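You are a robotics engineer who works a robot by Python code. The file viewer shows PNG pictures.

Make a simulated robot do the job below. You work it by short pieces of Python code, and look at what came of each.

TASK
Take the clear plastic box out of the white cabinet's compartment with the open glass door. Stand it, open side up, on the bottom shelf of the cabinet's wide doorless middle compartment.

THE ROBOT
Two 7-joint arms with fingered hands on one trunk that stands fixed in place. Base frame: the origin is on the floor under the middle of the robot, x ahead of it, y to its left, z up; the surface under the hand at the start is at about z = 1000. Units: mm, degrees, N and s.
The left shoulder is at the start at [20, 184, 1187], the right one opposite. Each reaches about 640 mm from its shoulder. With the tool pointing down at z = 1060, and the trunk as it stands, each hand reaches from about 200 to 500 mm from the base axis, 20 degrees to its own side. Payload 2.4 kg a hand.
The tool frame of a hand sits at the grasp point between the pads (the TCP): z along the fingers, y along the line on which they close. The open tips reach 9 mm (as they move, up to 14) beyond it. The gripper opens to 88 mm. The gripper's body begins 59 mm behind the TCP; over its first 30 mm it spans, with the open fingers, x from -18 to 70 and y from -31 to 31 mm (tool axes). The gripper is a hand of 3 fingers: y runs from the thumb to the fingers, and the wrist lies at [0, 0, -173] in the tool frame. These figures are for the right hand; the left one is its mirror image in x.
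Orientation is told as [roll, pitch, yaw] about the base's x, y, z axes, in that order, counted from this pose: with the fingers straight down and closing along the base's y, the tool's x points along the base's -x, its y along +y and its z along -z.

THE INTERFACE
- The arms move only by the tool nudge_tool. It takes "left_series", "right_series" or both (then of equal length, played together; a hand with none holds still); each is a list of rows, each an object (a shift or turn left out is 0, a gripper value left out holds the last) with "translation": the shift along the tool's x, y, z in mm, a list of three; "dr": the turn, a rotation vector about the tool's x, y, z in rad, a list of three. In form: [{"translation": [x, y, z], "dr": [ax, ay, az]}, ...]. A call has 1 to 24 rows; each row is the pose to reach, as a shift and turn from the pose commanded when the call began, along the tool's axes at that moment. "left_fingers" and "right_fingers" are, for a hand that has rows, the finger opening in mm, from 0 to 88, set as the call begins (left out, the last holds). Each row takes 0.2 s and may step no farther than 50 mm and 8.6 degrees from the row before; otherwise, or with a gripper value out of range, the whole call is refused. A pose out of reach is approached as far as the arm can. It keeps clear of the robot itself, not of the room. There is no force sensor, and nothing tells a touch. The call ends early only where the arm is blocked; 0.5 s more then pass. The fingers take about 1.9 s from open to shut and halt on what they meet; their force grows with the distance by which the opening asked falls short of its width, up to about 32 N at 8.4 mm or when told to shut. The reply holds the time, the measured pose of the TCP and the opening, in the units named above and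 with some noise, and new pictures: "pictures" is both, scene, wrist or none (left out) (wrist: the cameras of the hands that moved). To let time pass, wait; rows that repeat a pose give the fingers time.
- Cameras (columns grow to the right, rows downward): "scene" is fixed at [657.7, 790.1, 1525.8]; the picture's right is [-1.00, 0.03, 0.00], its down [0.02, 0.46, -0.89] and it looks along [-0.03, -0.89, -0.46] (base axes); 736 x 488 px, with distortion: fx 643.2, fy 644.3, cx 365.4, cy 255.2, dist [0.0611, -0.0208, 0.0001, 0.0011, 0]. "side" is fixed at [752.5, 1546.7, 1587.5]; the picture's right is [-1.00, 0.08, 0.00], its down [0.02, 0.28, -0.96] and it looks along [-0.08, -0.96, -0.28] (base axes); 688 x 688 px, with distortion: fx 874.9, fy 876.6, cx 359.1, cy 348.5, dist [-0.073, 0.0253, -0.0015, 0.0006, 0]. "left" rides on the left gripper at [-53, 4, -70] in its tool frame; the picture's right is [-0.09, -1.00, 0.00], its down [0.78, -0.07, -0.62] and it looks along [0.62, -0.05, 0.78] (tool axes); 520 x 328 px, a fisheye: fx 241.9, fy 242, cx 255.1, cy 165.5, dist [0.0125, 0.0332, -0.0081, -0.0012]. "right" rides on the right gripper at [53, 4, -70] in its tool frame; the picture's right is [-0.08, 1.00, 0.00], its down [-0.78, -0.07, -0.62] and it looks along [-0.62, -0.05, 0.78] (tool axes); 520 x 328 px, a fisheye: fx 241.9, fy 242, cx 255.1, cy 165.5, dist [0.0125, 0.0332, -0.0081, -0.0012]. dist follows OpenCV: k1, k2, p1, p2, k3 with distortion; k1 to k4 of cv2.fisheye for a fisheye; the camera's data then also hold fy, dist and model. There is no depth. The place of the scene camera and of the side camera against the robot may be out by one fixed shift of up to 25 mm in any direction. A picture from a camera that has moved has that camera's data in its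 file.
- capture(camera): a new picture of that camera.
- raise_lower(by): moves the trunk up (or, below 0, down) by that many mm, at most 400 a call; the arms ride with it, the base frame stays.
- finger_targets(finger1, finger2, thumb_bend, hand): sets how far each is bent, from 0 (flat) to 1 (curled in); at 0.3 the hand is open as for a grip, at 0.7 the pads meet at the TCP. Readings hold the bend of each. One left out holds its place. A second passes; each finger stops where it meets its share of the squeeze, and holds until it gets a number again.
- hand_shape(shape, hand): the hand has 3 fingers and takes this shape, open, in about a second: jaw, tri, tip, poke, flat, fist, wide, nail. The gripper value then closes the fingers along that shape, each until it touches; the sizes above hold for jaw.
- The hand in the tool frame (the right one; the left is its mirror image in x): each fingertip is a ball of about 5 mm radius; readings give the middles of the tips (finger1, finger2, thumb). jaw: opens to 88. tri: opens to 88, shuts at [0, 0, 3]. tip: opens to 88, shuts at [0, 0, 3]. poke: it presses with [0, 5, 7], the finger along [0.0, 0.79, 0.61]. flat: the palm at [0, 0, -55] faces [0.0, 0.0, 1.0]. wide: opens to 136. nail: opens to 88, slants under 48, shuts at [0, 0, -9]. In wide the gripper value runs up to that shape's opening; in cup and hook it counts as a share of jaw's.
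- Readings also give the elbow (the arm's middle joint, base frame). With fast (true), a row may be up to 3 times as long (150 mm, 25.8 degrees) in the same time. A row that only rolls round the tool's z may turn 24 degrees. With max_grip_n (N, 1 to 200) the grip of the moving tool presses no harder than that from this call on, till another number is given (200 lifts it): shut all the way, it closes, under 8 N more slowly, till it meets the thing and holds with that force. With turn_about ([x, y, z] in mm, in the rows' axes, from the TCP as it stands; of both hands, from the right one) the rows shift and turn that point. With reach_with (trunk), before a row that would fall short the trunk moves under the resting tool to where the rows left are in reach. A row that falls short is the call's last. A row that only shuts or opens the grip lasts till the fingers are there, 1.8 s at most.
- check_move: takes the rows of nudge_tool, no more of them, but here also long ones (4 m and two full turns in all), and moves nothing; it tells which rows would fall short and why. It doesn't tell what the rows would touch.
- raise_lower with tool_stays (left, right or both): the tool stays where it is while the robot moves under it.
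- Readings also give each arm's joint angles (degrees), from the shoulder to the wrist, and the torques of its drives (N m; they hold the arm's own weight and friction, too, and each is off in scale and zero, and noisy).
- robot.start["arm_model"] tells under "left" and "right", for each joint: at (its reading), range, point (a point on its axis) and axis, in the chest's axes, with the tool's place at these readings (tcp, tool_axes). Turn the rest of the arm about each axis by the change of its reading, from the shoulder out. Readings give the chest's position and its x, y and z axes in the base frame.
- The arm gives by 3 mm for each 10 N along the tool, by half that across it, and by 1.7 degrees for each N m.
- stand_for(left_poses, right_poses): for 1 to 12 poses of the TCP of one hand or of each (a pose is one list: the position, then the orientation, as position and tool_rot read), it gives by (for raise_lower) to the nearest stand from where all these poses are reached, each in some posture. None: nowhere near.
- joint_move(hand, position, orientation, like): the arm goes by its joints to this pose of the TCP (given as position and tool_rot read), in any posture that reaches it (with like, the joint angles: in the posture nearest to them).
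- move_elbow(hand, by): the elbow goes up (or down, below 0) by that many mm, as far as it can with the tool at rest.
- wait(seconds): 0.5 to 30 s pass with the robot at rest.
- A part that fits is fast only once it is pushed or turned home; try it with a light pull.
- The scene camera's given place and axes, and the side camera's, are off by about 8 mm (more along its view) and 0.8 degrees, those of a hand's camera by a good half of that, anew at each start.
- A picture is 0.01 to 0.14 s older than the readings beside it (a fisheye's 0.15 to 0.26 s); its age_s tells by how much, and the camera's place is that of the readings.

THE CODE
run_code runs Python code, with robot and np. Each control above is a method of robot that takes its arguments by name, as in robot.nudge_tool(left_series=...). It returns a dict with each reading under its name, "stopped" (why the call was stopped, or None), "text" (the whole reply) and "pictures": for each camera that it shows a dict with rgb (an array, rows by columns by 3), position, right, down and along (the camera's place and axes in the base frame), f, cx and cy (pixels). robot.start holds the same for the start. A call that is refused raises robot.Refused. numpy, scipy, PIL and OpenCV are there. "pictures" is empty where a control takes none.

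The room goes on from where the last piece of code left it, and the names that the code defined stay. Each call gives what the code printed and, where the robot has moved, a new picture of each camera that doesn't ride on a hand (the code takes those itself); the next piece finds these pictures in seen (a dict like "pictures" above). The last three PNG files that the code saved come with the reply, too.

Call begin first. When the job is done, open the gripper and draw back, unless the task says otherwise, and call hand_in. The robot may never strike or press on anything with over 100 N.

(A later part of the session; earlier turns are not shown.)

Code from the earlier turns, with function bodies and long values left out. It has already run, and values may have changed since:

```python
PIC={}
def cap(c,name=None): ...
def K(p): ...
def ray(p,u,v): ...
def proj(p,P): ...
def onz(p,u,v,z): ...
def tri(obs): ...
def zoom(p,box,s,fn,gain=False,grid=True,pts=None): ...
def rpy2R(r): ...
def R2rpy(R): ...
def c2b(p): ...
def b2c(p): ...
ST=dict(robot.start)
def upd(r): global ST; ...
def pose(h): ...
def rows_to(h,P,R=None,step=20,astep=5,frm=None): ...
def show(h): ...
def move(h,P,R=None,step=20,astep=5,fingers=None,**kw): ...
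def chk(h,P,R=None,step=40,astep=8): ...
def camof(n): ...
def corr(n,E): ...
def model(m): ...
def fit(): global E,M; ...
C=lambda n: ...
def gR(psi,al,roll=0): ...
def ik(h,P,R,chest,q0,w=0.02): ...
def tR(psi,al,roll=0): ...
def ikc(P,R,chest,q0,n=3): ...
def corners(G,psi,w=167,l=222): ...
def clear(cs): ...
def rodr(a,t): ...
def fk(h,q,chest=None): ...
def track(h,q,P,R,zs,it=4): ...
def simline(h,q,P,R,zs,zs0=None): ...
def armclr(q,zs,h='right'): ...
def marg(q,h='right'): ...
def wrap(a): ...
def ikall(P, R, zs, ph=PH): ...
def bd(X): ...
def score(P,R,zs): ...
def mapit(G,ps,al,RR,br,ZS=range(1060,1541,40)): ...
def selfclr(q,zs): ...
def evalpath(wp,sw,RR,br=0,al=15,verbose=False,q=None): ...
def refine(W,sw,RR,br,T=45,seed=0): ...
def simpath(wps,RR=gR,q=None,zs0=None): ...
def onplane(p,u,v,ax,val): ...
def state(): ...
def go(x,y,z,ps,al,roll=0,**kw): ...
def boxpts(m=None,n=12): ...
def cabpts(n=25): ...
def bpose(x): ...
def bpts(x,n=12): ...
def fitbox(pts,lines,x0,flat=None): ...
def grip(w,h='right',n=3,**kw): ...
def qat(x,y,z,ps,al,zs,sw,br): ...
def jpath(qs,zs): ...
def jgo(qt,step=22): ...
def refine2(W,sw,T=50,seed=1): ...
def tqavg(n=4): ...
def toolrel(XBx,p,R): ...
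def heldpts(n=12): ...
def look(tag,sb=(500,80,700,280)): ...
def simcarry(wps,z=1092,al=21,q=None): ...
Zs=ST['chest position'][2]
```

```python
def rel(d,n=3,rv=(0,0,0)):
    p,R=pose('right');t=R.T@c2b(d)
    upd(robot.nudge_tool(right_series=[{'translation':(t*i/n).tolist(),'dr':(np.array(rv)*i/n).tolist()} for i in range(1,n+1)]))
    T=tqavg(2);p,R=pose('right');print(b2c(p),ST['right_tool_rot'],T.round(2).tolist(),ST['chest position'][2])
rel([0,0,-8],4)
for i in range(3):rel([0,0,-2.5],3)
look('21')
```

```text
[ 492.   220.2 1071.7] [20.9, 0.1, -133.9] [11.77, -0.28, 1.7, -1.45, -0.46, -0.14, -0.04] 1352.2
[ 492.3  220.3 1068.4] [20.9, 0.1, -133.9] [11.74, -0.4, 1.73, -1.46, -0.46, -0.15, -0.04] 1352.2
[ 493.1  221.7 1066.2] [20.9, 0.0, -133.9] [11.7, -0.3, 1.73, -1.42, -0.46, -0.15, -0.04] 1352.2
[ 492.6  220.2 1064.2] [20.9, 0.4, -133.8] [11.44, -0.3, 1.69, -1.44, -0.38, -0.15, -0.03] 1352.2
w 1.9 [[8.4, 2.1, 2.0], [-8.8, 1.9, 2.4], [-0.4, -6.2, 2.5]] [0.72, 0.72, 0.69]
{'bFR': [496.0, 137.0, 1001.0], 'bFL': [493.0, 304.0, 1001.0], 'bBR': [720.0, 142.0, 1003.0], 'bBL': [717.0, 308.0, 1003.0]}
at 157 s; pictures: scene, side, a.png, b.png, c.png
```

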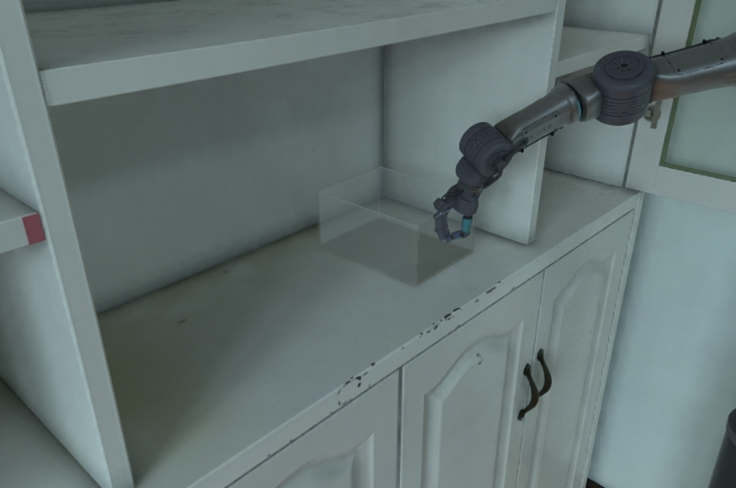

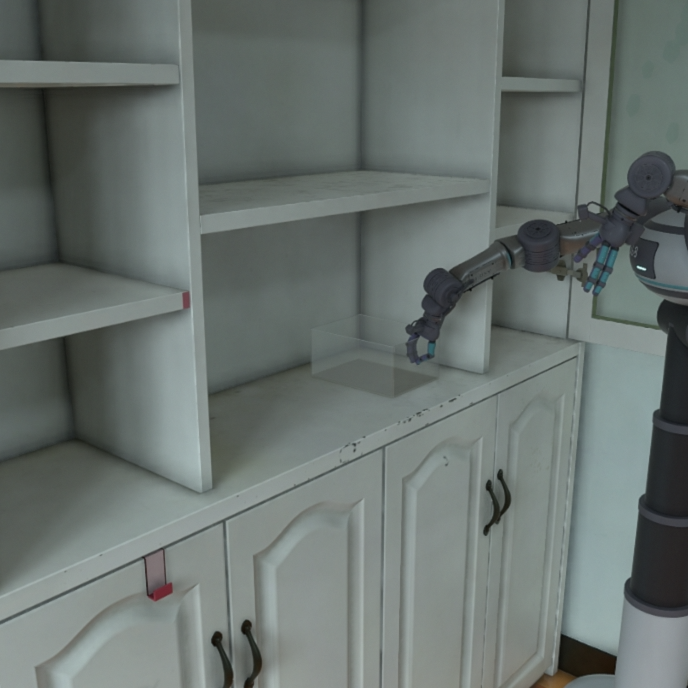

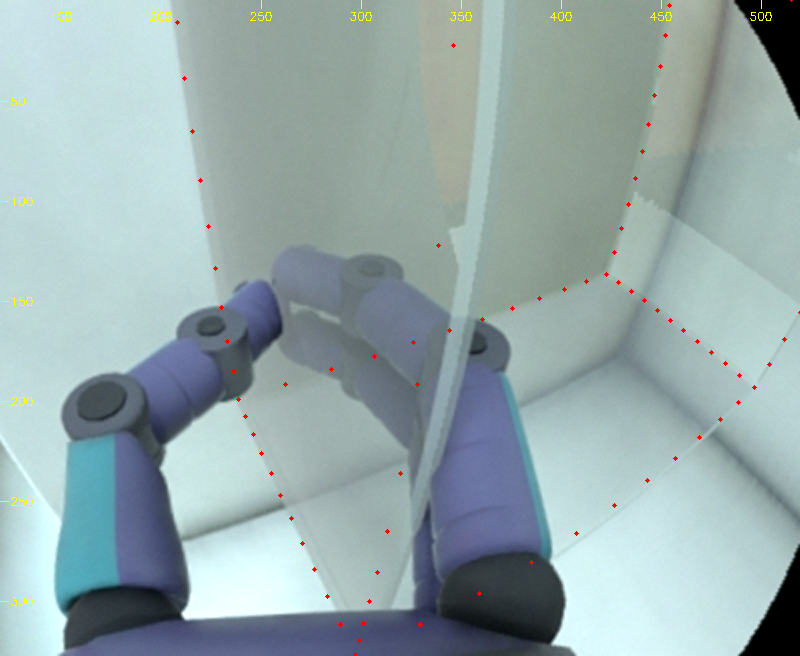

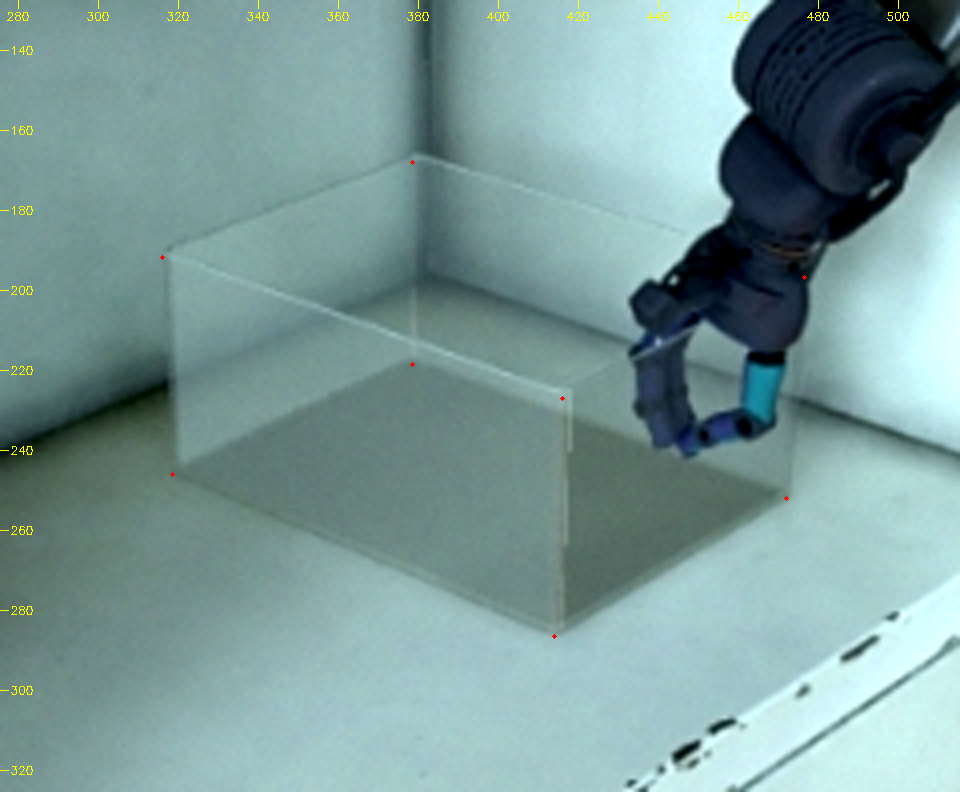

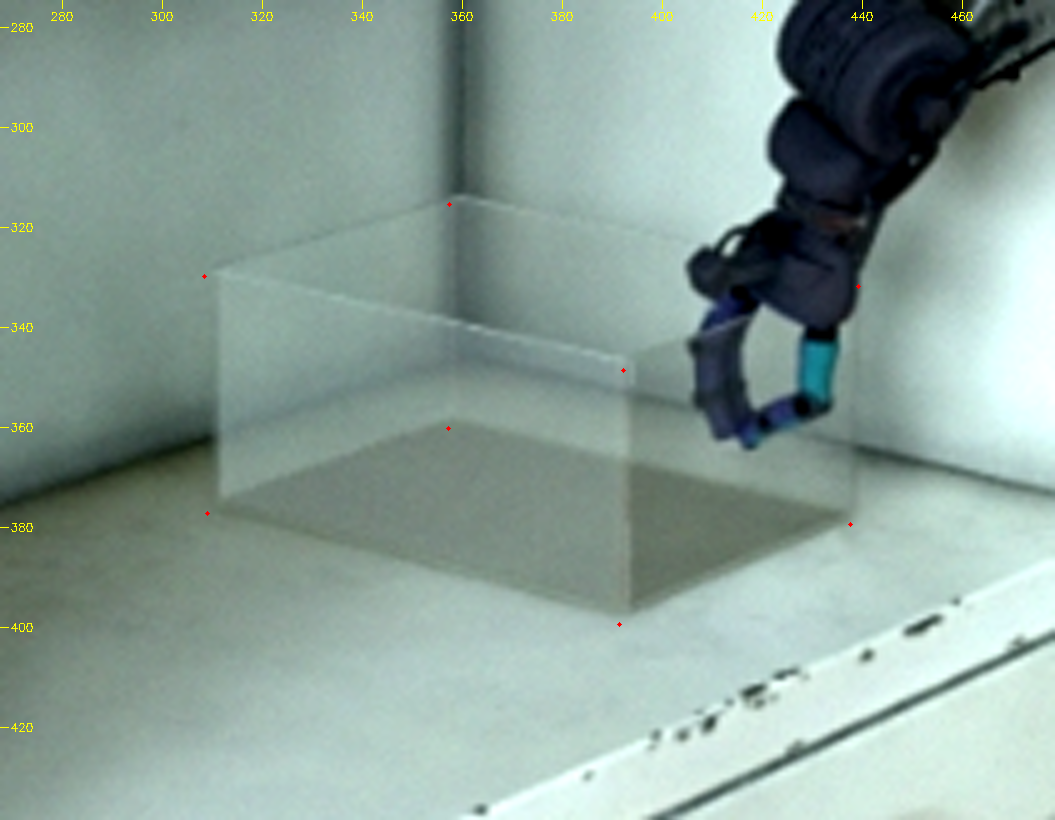

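```python
rel([0,0,-1.2],3)
grip(14);grip(46);show('right')
go(491,222,1100,1,20,step=6)
go(488,224,1135,1,20,step=8)
cap('right','r22');zoom(PIC['r22'],(0,0,520,328),2,'a.png',gain=True)
```

```text
[ 493.6  218.8 1063.9] [20.9, 0.4, -133.8] [10.46, -0.74, 1.83, -1.07, -0.23, -0.16, -0.02] 1352.2
w 14.7 [[8.0, 13.4, 2.9], [-8.4, 12.4, 3.6], [0.2, -13.6, 2.9]] [0.63, 0.64, 0.63]
w 45.8 [[8.4, 28.4, 3.9], [-7.4, 28.4, 3.6], [0.7, -28.8, 3.0]] [0.49, 0.49, 0.49]
right base [ 503.9 -192.5 1063.2] cab [ 492.4  220.2 1063.2] rpy [  20.9    0.4 -133.8] w 45.8 
   q [80.8, 9.2, 62.7, 31.7, 88.6, 59.7, -105.7] elbow cab [ 321.2   35.5 1300.2] chest 1352.2 
   tq [9.79, -0.36, 1.63, -0.99, -0.12, -0.05, -0.03]
right base [ 502.8 -191.2 1100.9] cab [ 490.7  220.3 1100.9] rpy [  19.9    0.1 -134.1] w 45.8 
   q [87.2, 12.8, 63.2, 39.8, 89.4, 64.4, -103.6] elbow cab [ 335.2   27.7 1328.9] chest 1352.2 
   tq [9.67, -0.55, 1.97, -1.18, -0.13, 0.0, -0.03]
   W [ 431.6  219.2 1264.4] E [ 333.6   30.3 1329. ] clr (33, 'div', 'fore') lim (36, 2)
right base [ 505.3 -185.7 1133.4] cab [ 488.6  226.  1133.4] rpy [  19.9    0.1 -134.1] w 45.8 
   q [91.8, 13.6, 63.9, 42.9, 90.4, 68.3, -103.3] elbow cab [ 338.1   29.2 1347.7] chest 1352.2 
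   tq [9.89, 0.09, 2.05, -1.06, -0.13, 0.01, -0.03]
   W [ 429.4  223.9 1297.2] E [ 336.3   28.6 1348.4] clr (33, 'div', 'fore') lim (37, 2)
at 167 s; pictures: scene, side, a.png
```

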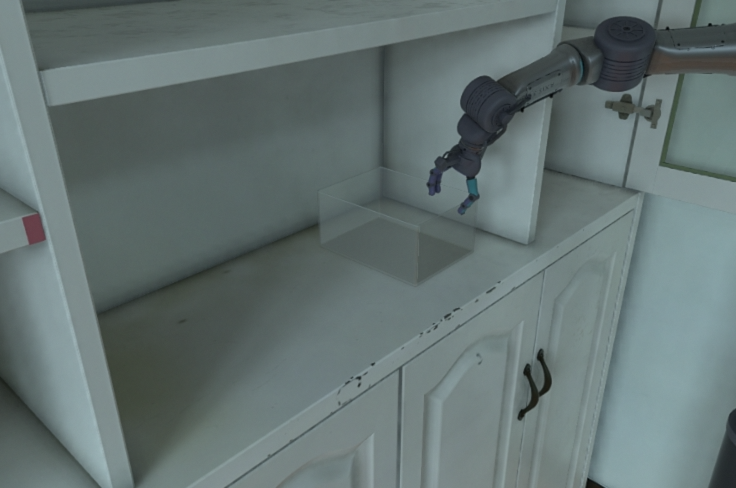

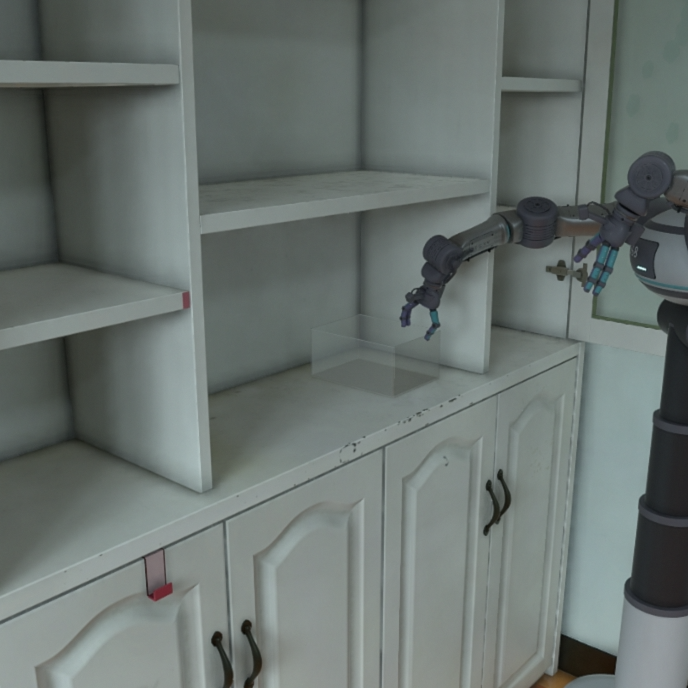

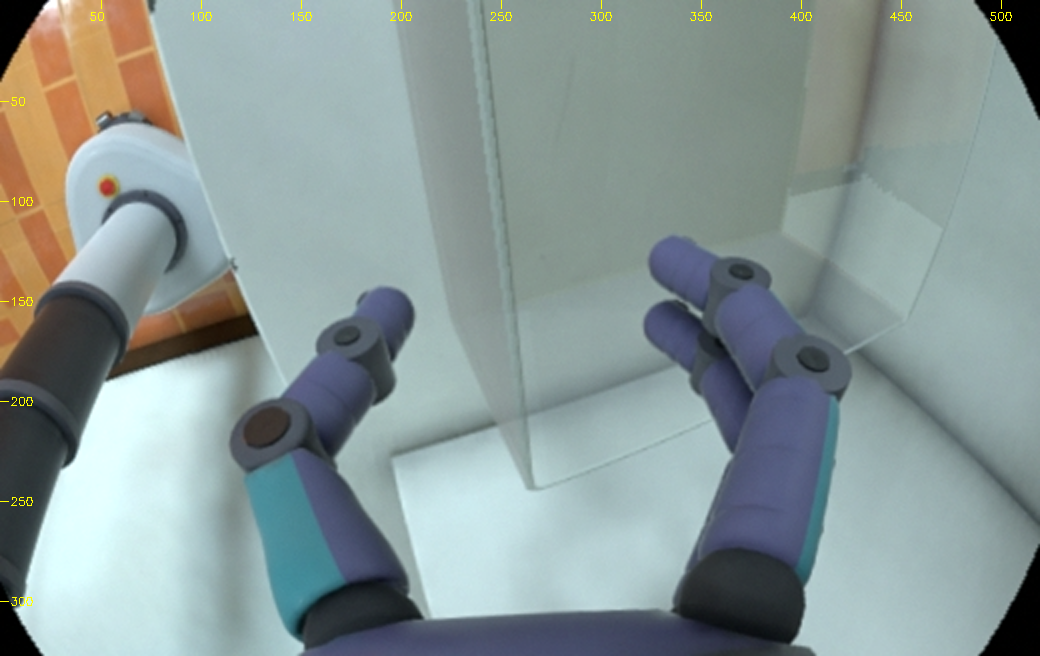

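```python
q=simpath([(420,240,1140,1,20,1352),(290,240,1150,1,12,1352)])
go(420,240,1140,1,20,step=12)
go(290,240,1150,1,12,step=15,fingers=88)
upd(robot.wait(seconds=3));cap('scene','s30');cap('side','d30');cap('right','r30')
XF=fitbox([('tBL','s30',317.5,189.5),('tBR','s30',380,165.5),('tFL','s30',417.5,225),('bFL','s30',416,286),('bBL','s30',320,245.5),('bFR','s30',473,251.5),('tBL','d30',311,328.5),('tFL','d30',394,346),('bFL','d30',393.5,397.5),('bFR','d30',438.5,378)],[],np.array([493,220,1003,1,0,0.]))
for k,v in bpose(XF).items():print(k,b2c(v))
zoom(PIC['s30'],(260,100,560,330),4,'a.png',gain=True,pts=proj(C('s30'),list(bpose(XF).values())))
zoom(np.hstack([PIC['d1']['rgb'][0:400,540:688],PIC['d30']['rgb'][0:400,540:688]]),(0,0,296,400),3,'b.png',grid=False)
zoom(np.hstack([PIC['s1']['rgb'][0:230,590:736],PIC['s30']['rgb'][0:230,590:736]]),(0,0,292,230),4,'c.png',grid=False)
```

```text
(420, 240, 1140, 1, 20, 1352) [ 97.   13.5  62.2  63.4  87.5  71.2 -84. ] err 0 E [ 335.8   28.3 1369.2] W [ 360.8  239.  1302.6] (35, 'div', 'fore') (36, 2)
(290, 240, 1150, 1, 12, 1352) [101.2   9.6  66.8  85.4  92.2  75.6 -61.5] err 0 E [ 323.6   39.9 1388.6] W [ 254.   239.4 1319.3] (46, 'div', 'elb') (33, 2)
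right base [ 465.7 -128.1 1138.9] cab [ 419.9  238.7 1138.9] rpy [  20.4   -0.2 -134.1] w 45.8 
   q [97.3, 13.7, 61.9, 64.3, 87.2, 71.3, -83.2] elbow cab [ 339.1   31.4 1370.7] chest 1352.2 
   tq [9.51, 0.41, 2.61, -1.18, -0.11, 0.02, -0.03]
   W [ 359.4  237.9 1302.5] E [ 336.4   27.4 1370.4] clr (46, 'div', 'elb') lim (37, 2)
right base [ 374.7  -34.6 1151.2] cab [ 289.4  240.5 1151.2] rpy [  11.8    0.  -133.9] w 87.7 
   q [101.7, 9.9, 66.7, 85.8, 92.9, 75.5, -61.7] elbow cab [ 327.3   36.3 1388. ] chest 1352.2 
   tq [8.0, 0.36, 3.1, -0.83, -0.08, -0.02, -0.05]
   W [ 254.6  238.5 1321.9] E [ 324.    38.9 1390.9] clr (57, 'div', 'elb') lim (33, 2)
box [ 489.5  221.9 1005.7    1.2   -0.7    0.2] res [-0.1  0.4  0.1  1.   0.7  0.2 -0.1 -0.7 -0.4 -0.8  1.  -0.5 -1.3 -0.5
 -0.1  0.7 -0.7  0.1  0.5  0.2] sd [3.3 3.9 2.2 0.4 0.3 0.4]
tFR [ 490.1  138.1 1111.9]
tFL [ 486.4  304.7 1112.5]
tBR [ 714.   143.  1114.5]
tBL [ 710.4  309.6 1115.2]
bFR [ 491.3  138.5 1005.4]
bFL [ 487.7  305.2 1006. ]
bBR [ 715.3  143.4 1008. ]
bBL [ 711.6  310.1 1008.7]
at 174 s; pictures: scene, side, a.png, b.png, c.png
```

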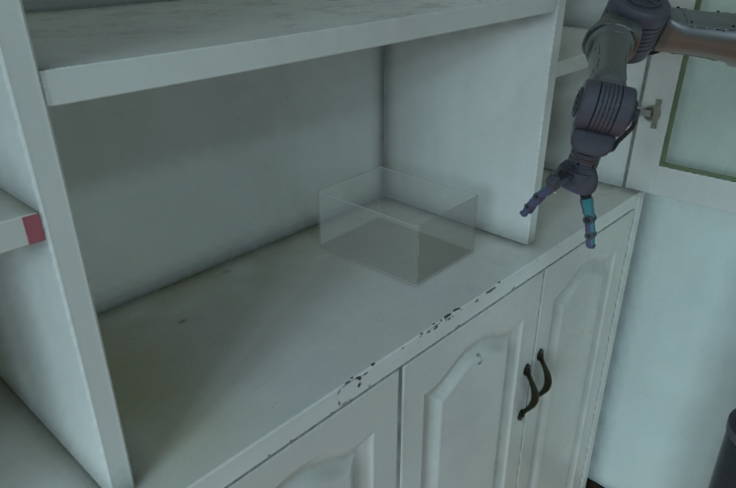

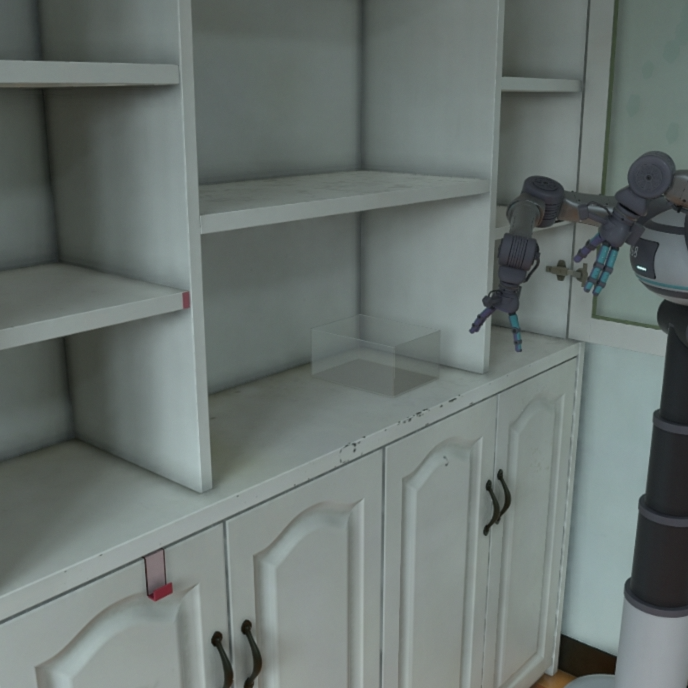

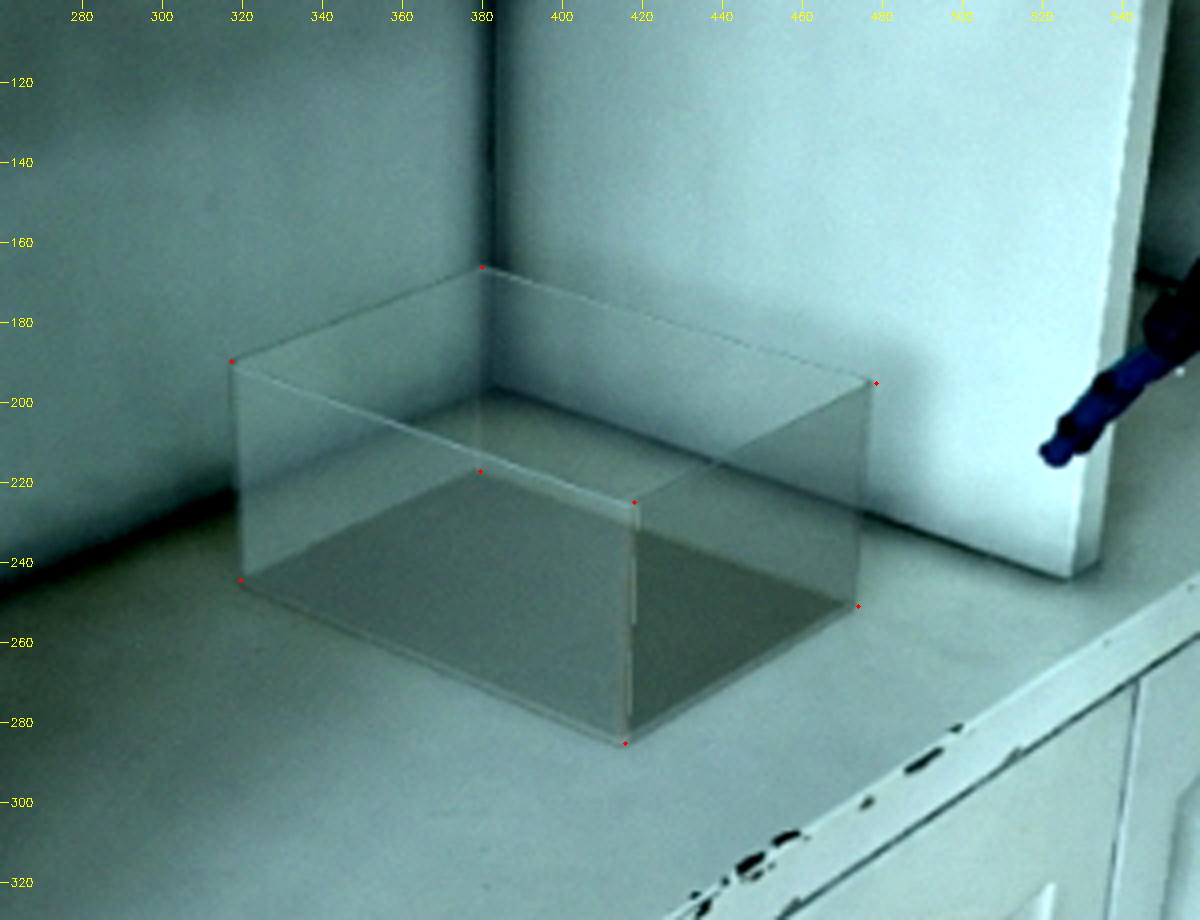

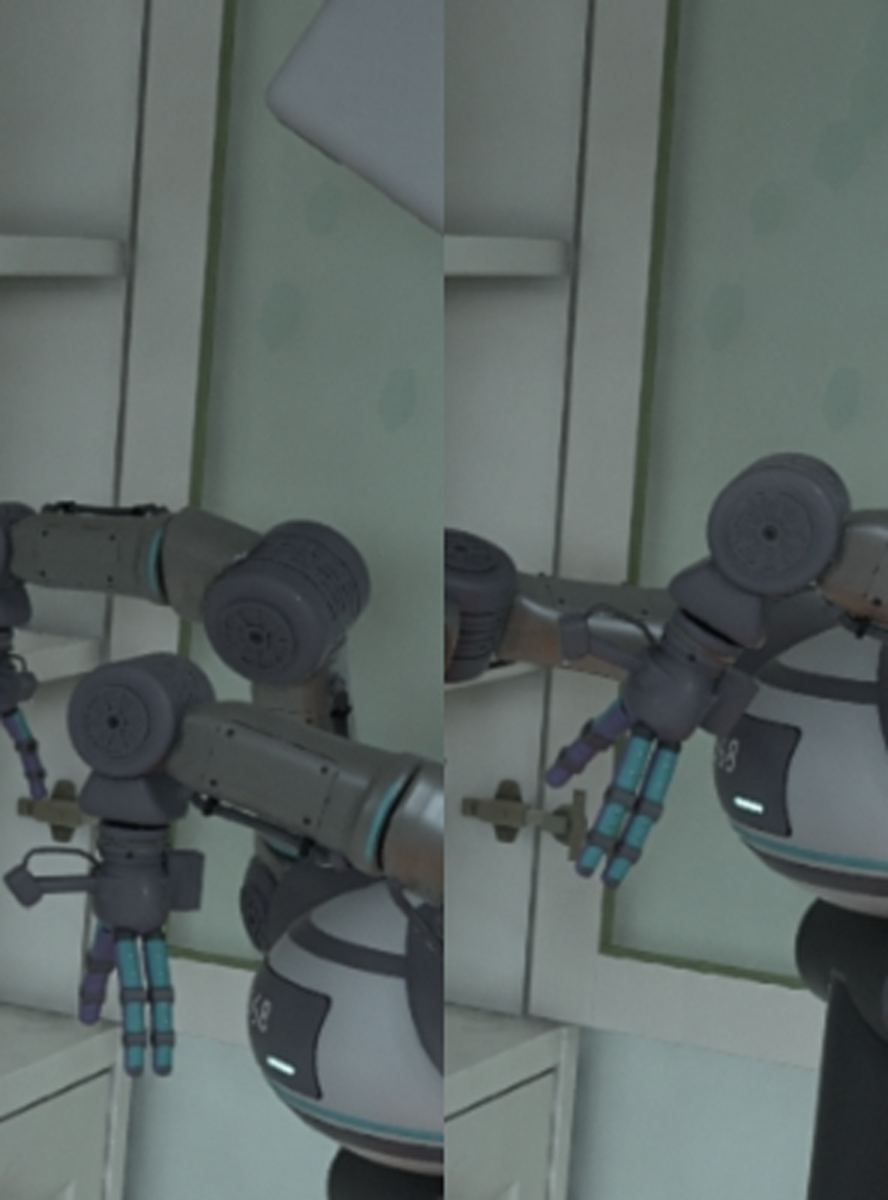

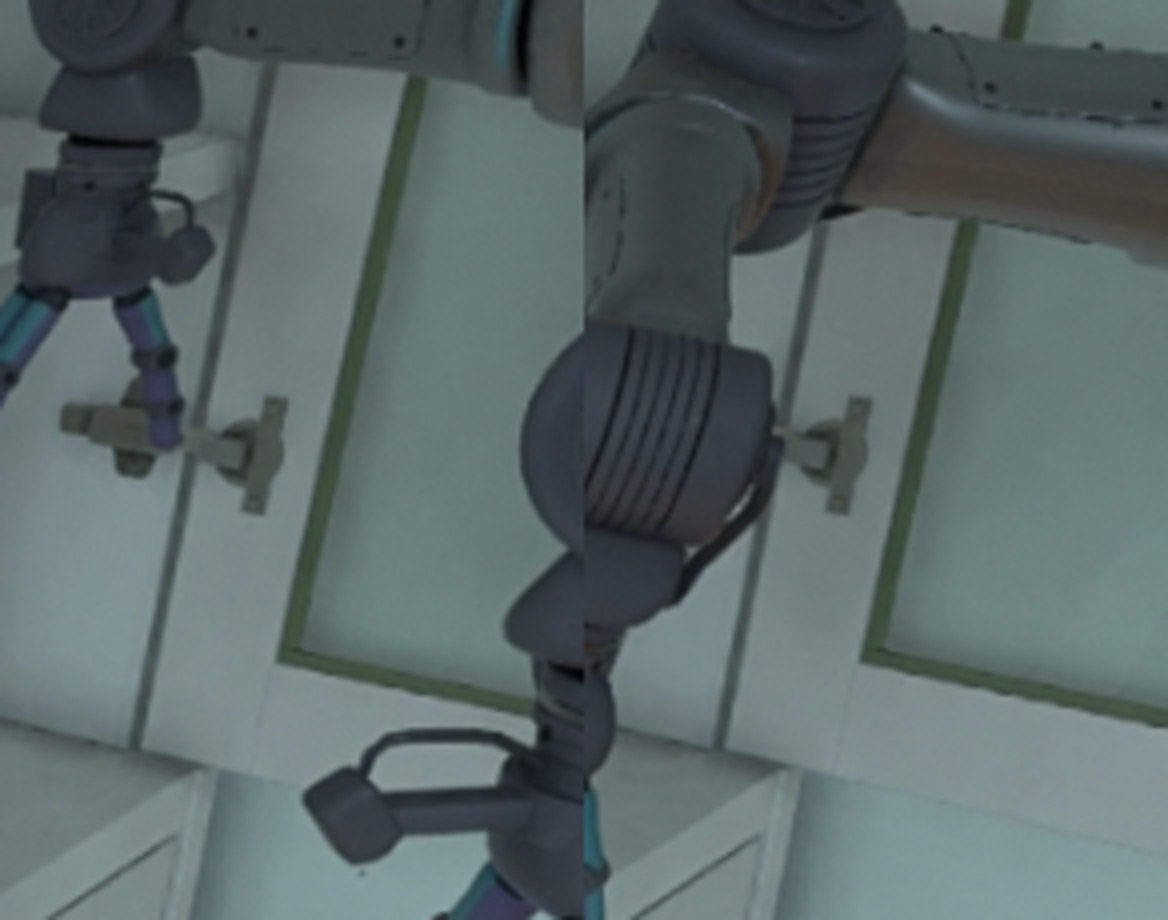

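Request:
hand_in()

```text
Handed in.
```

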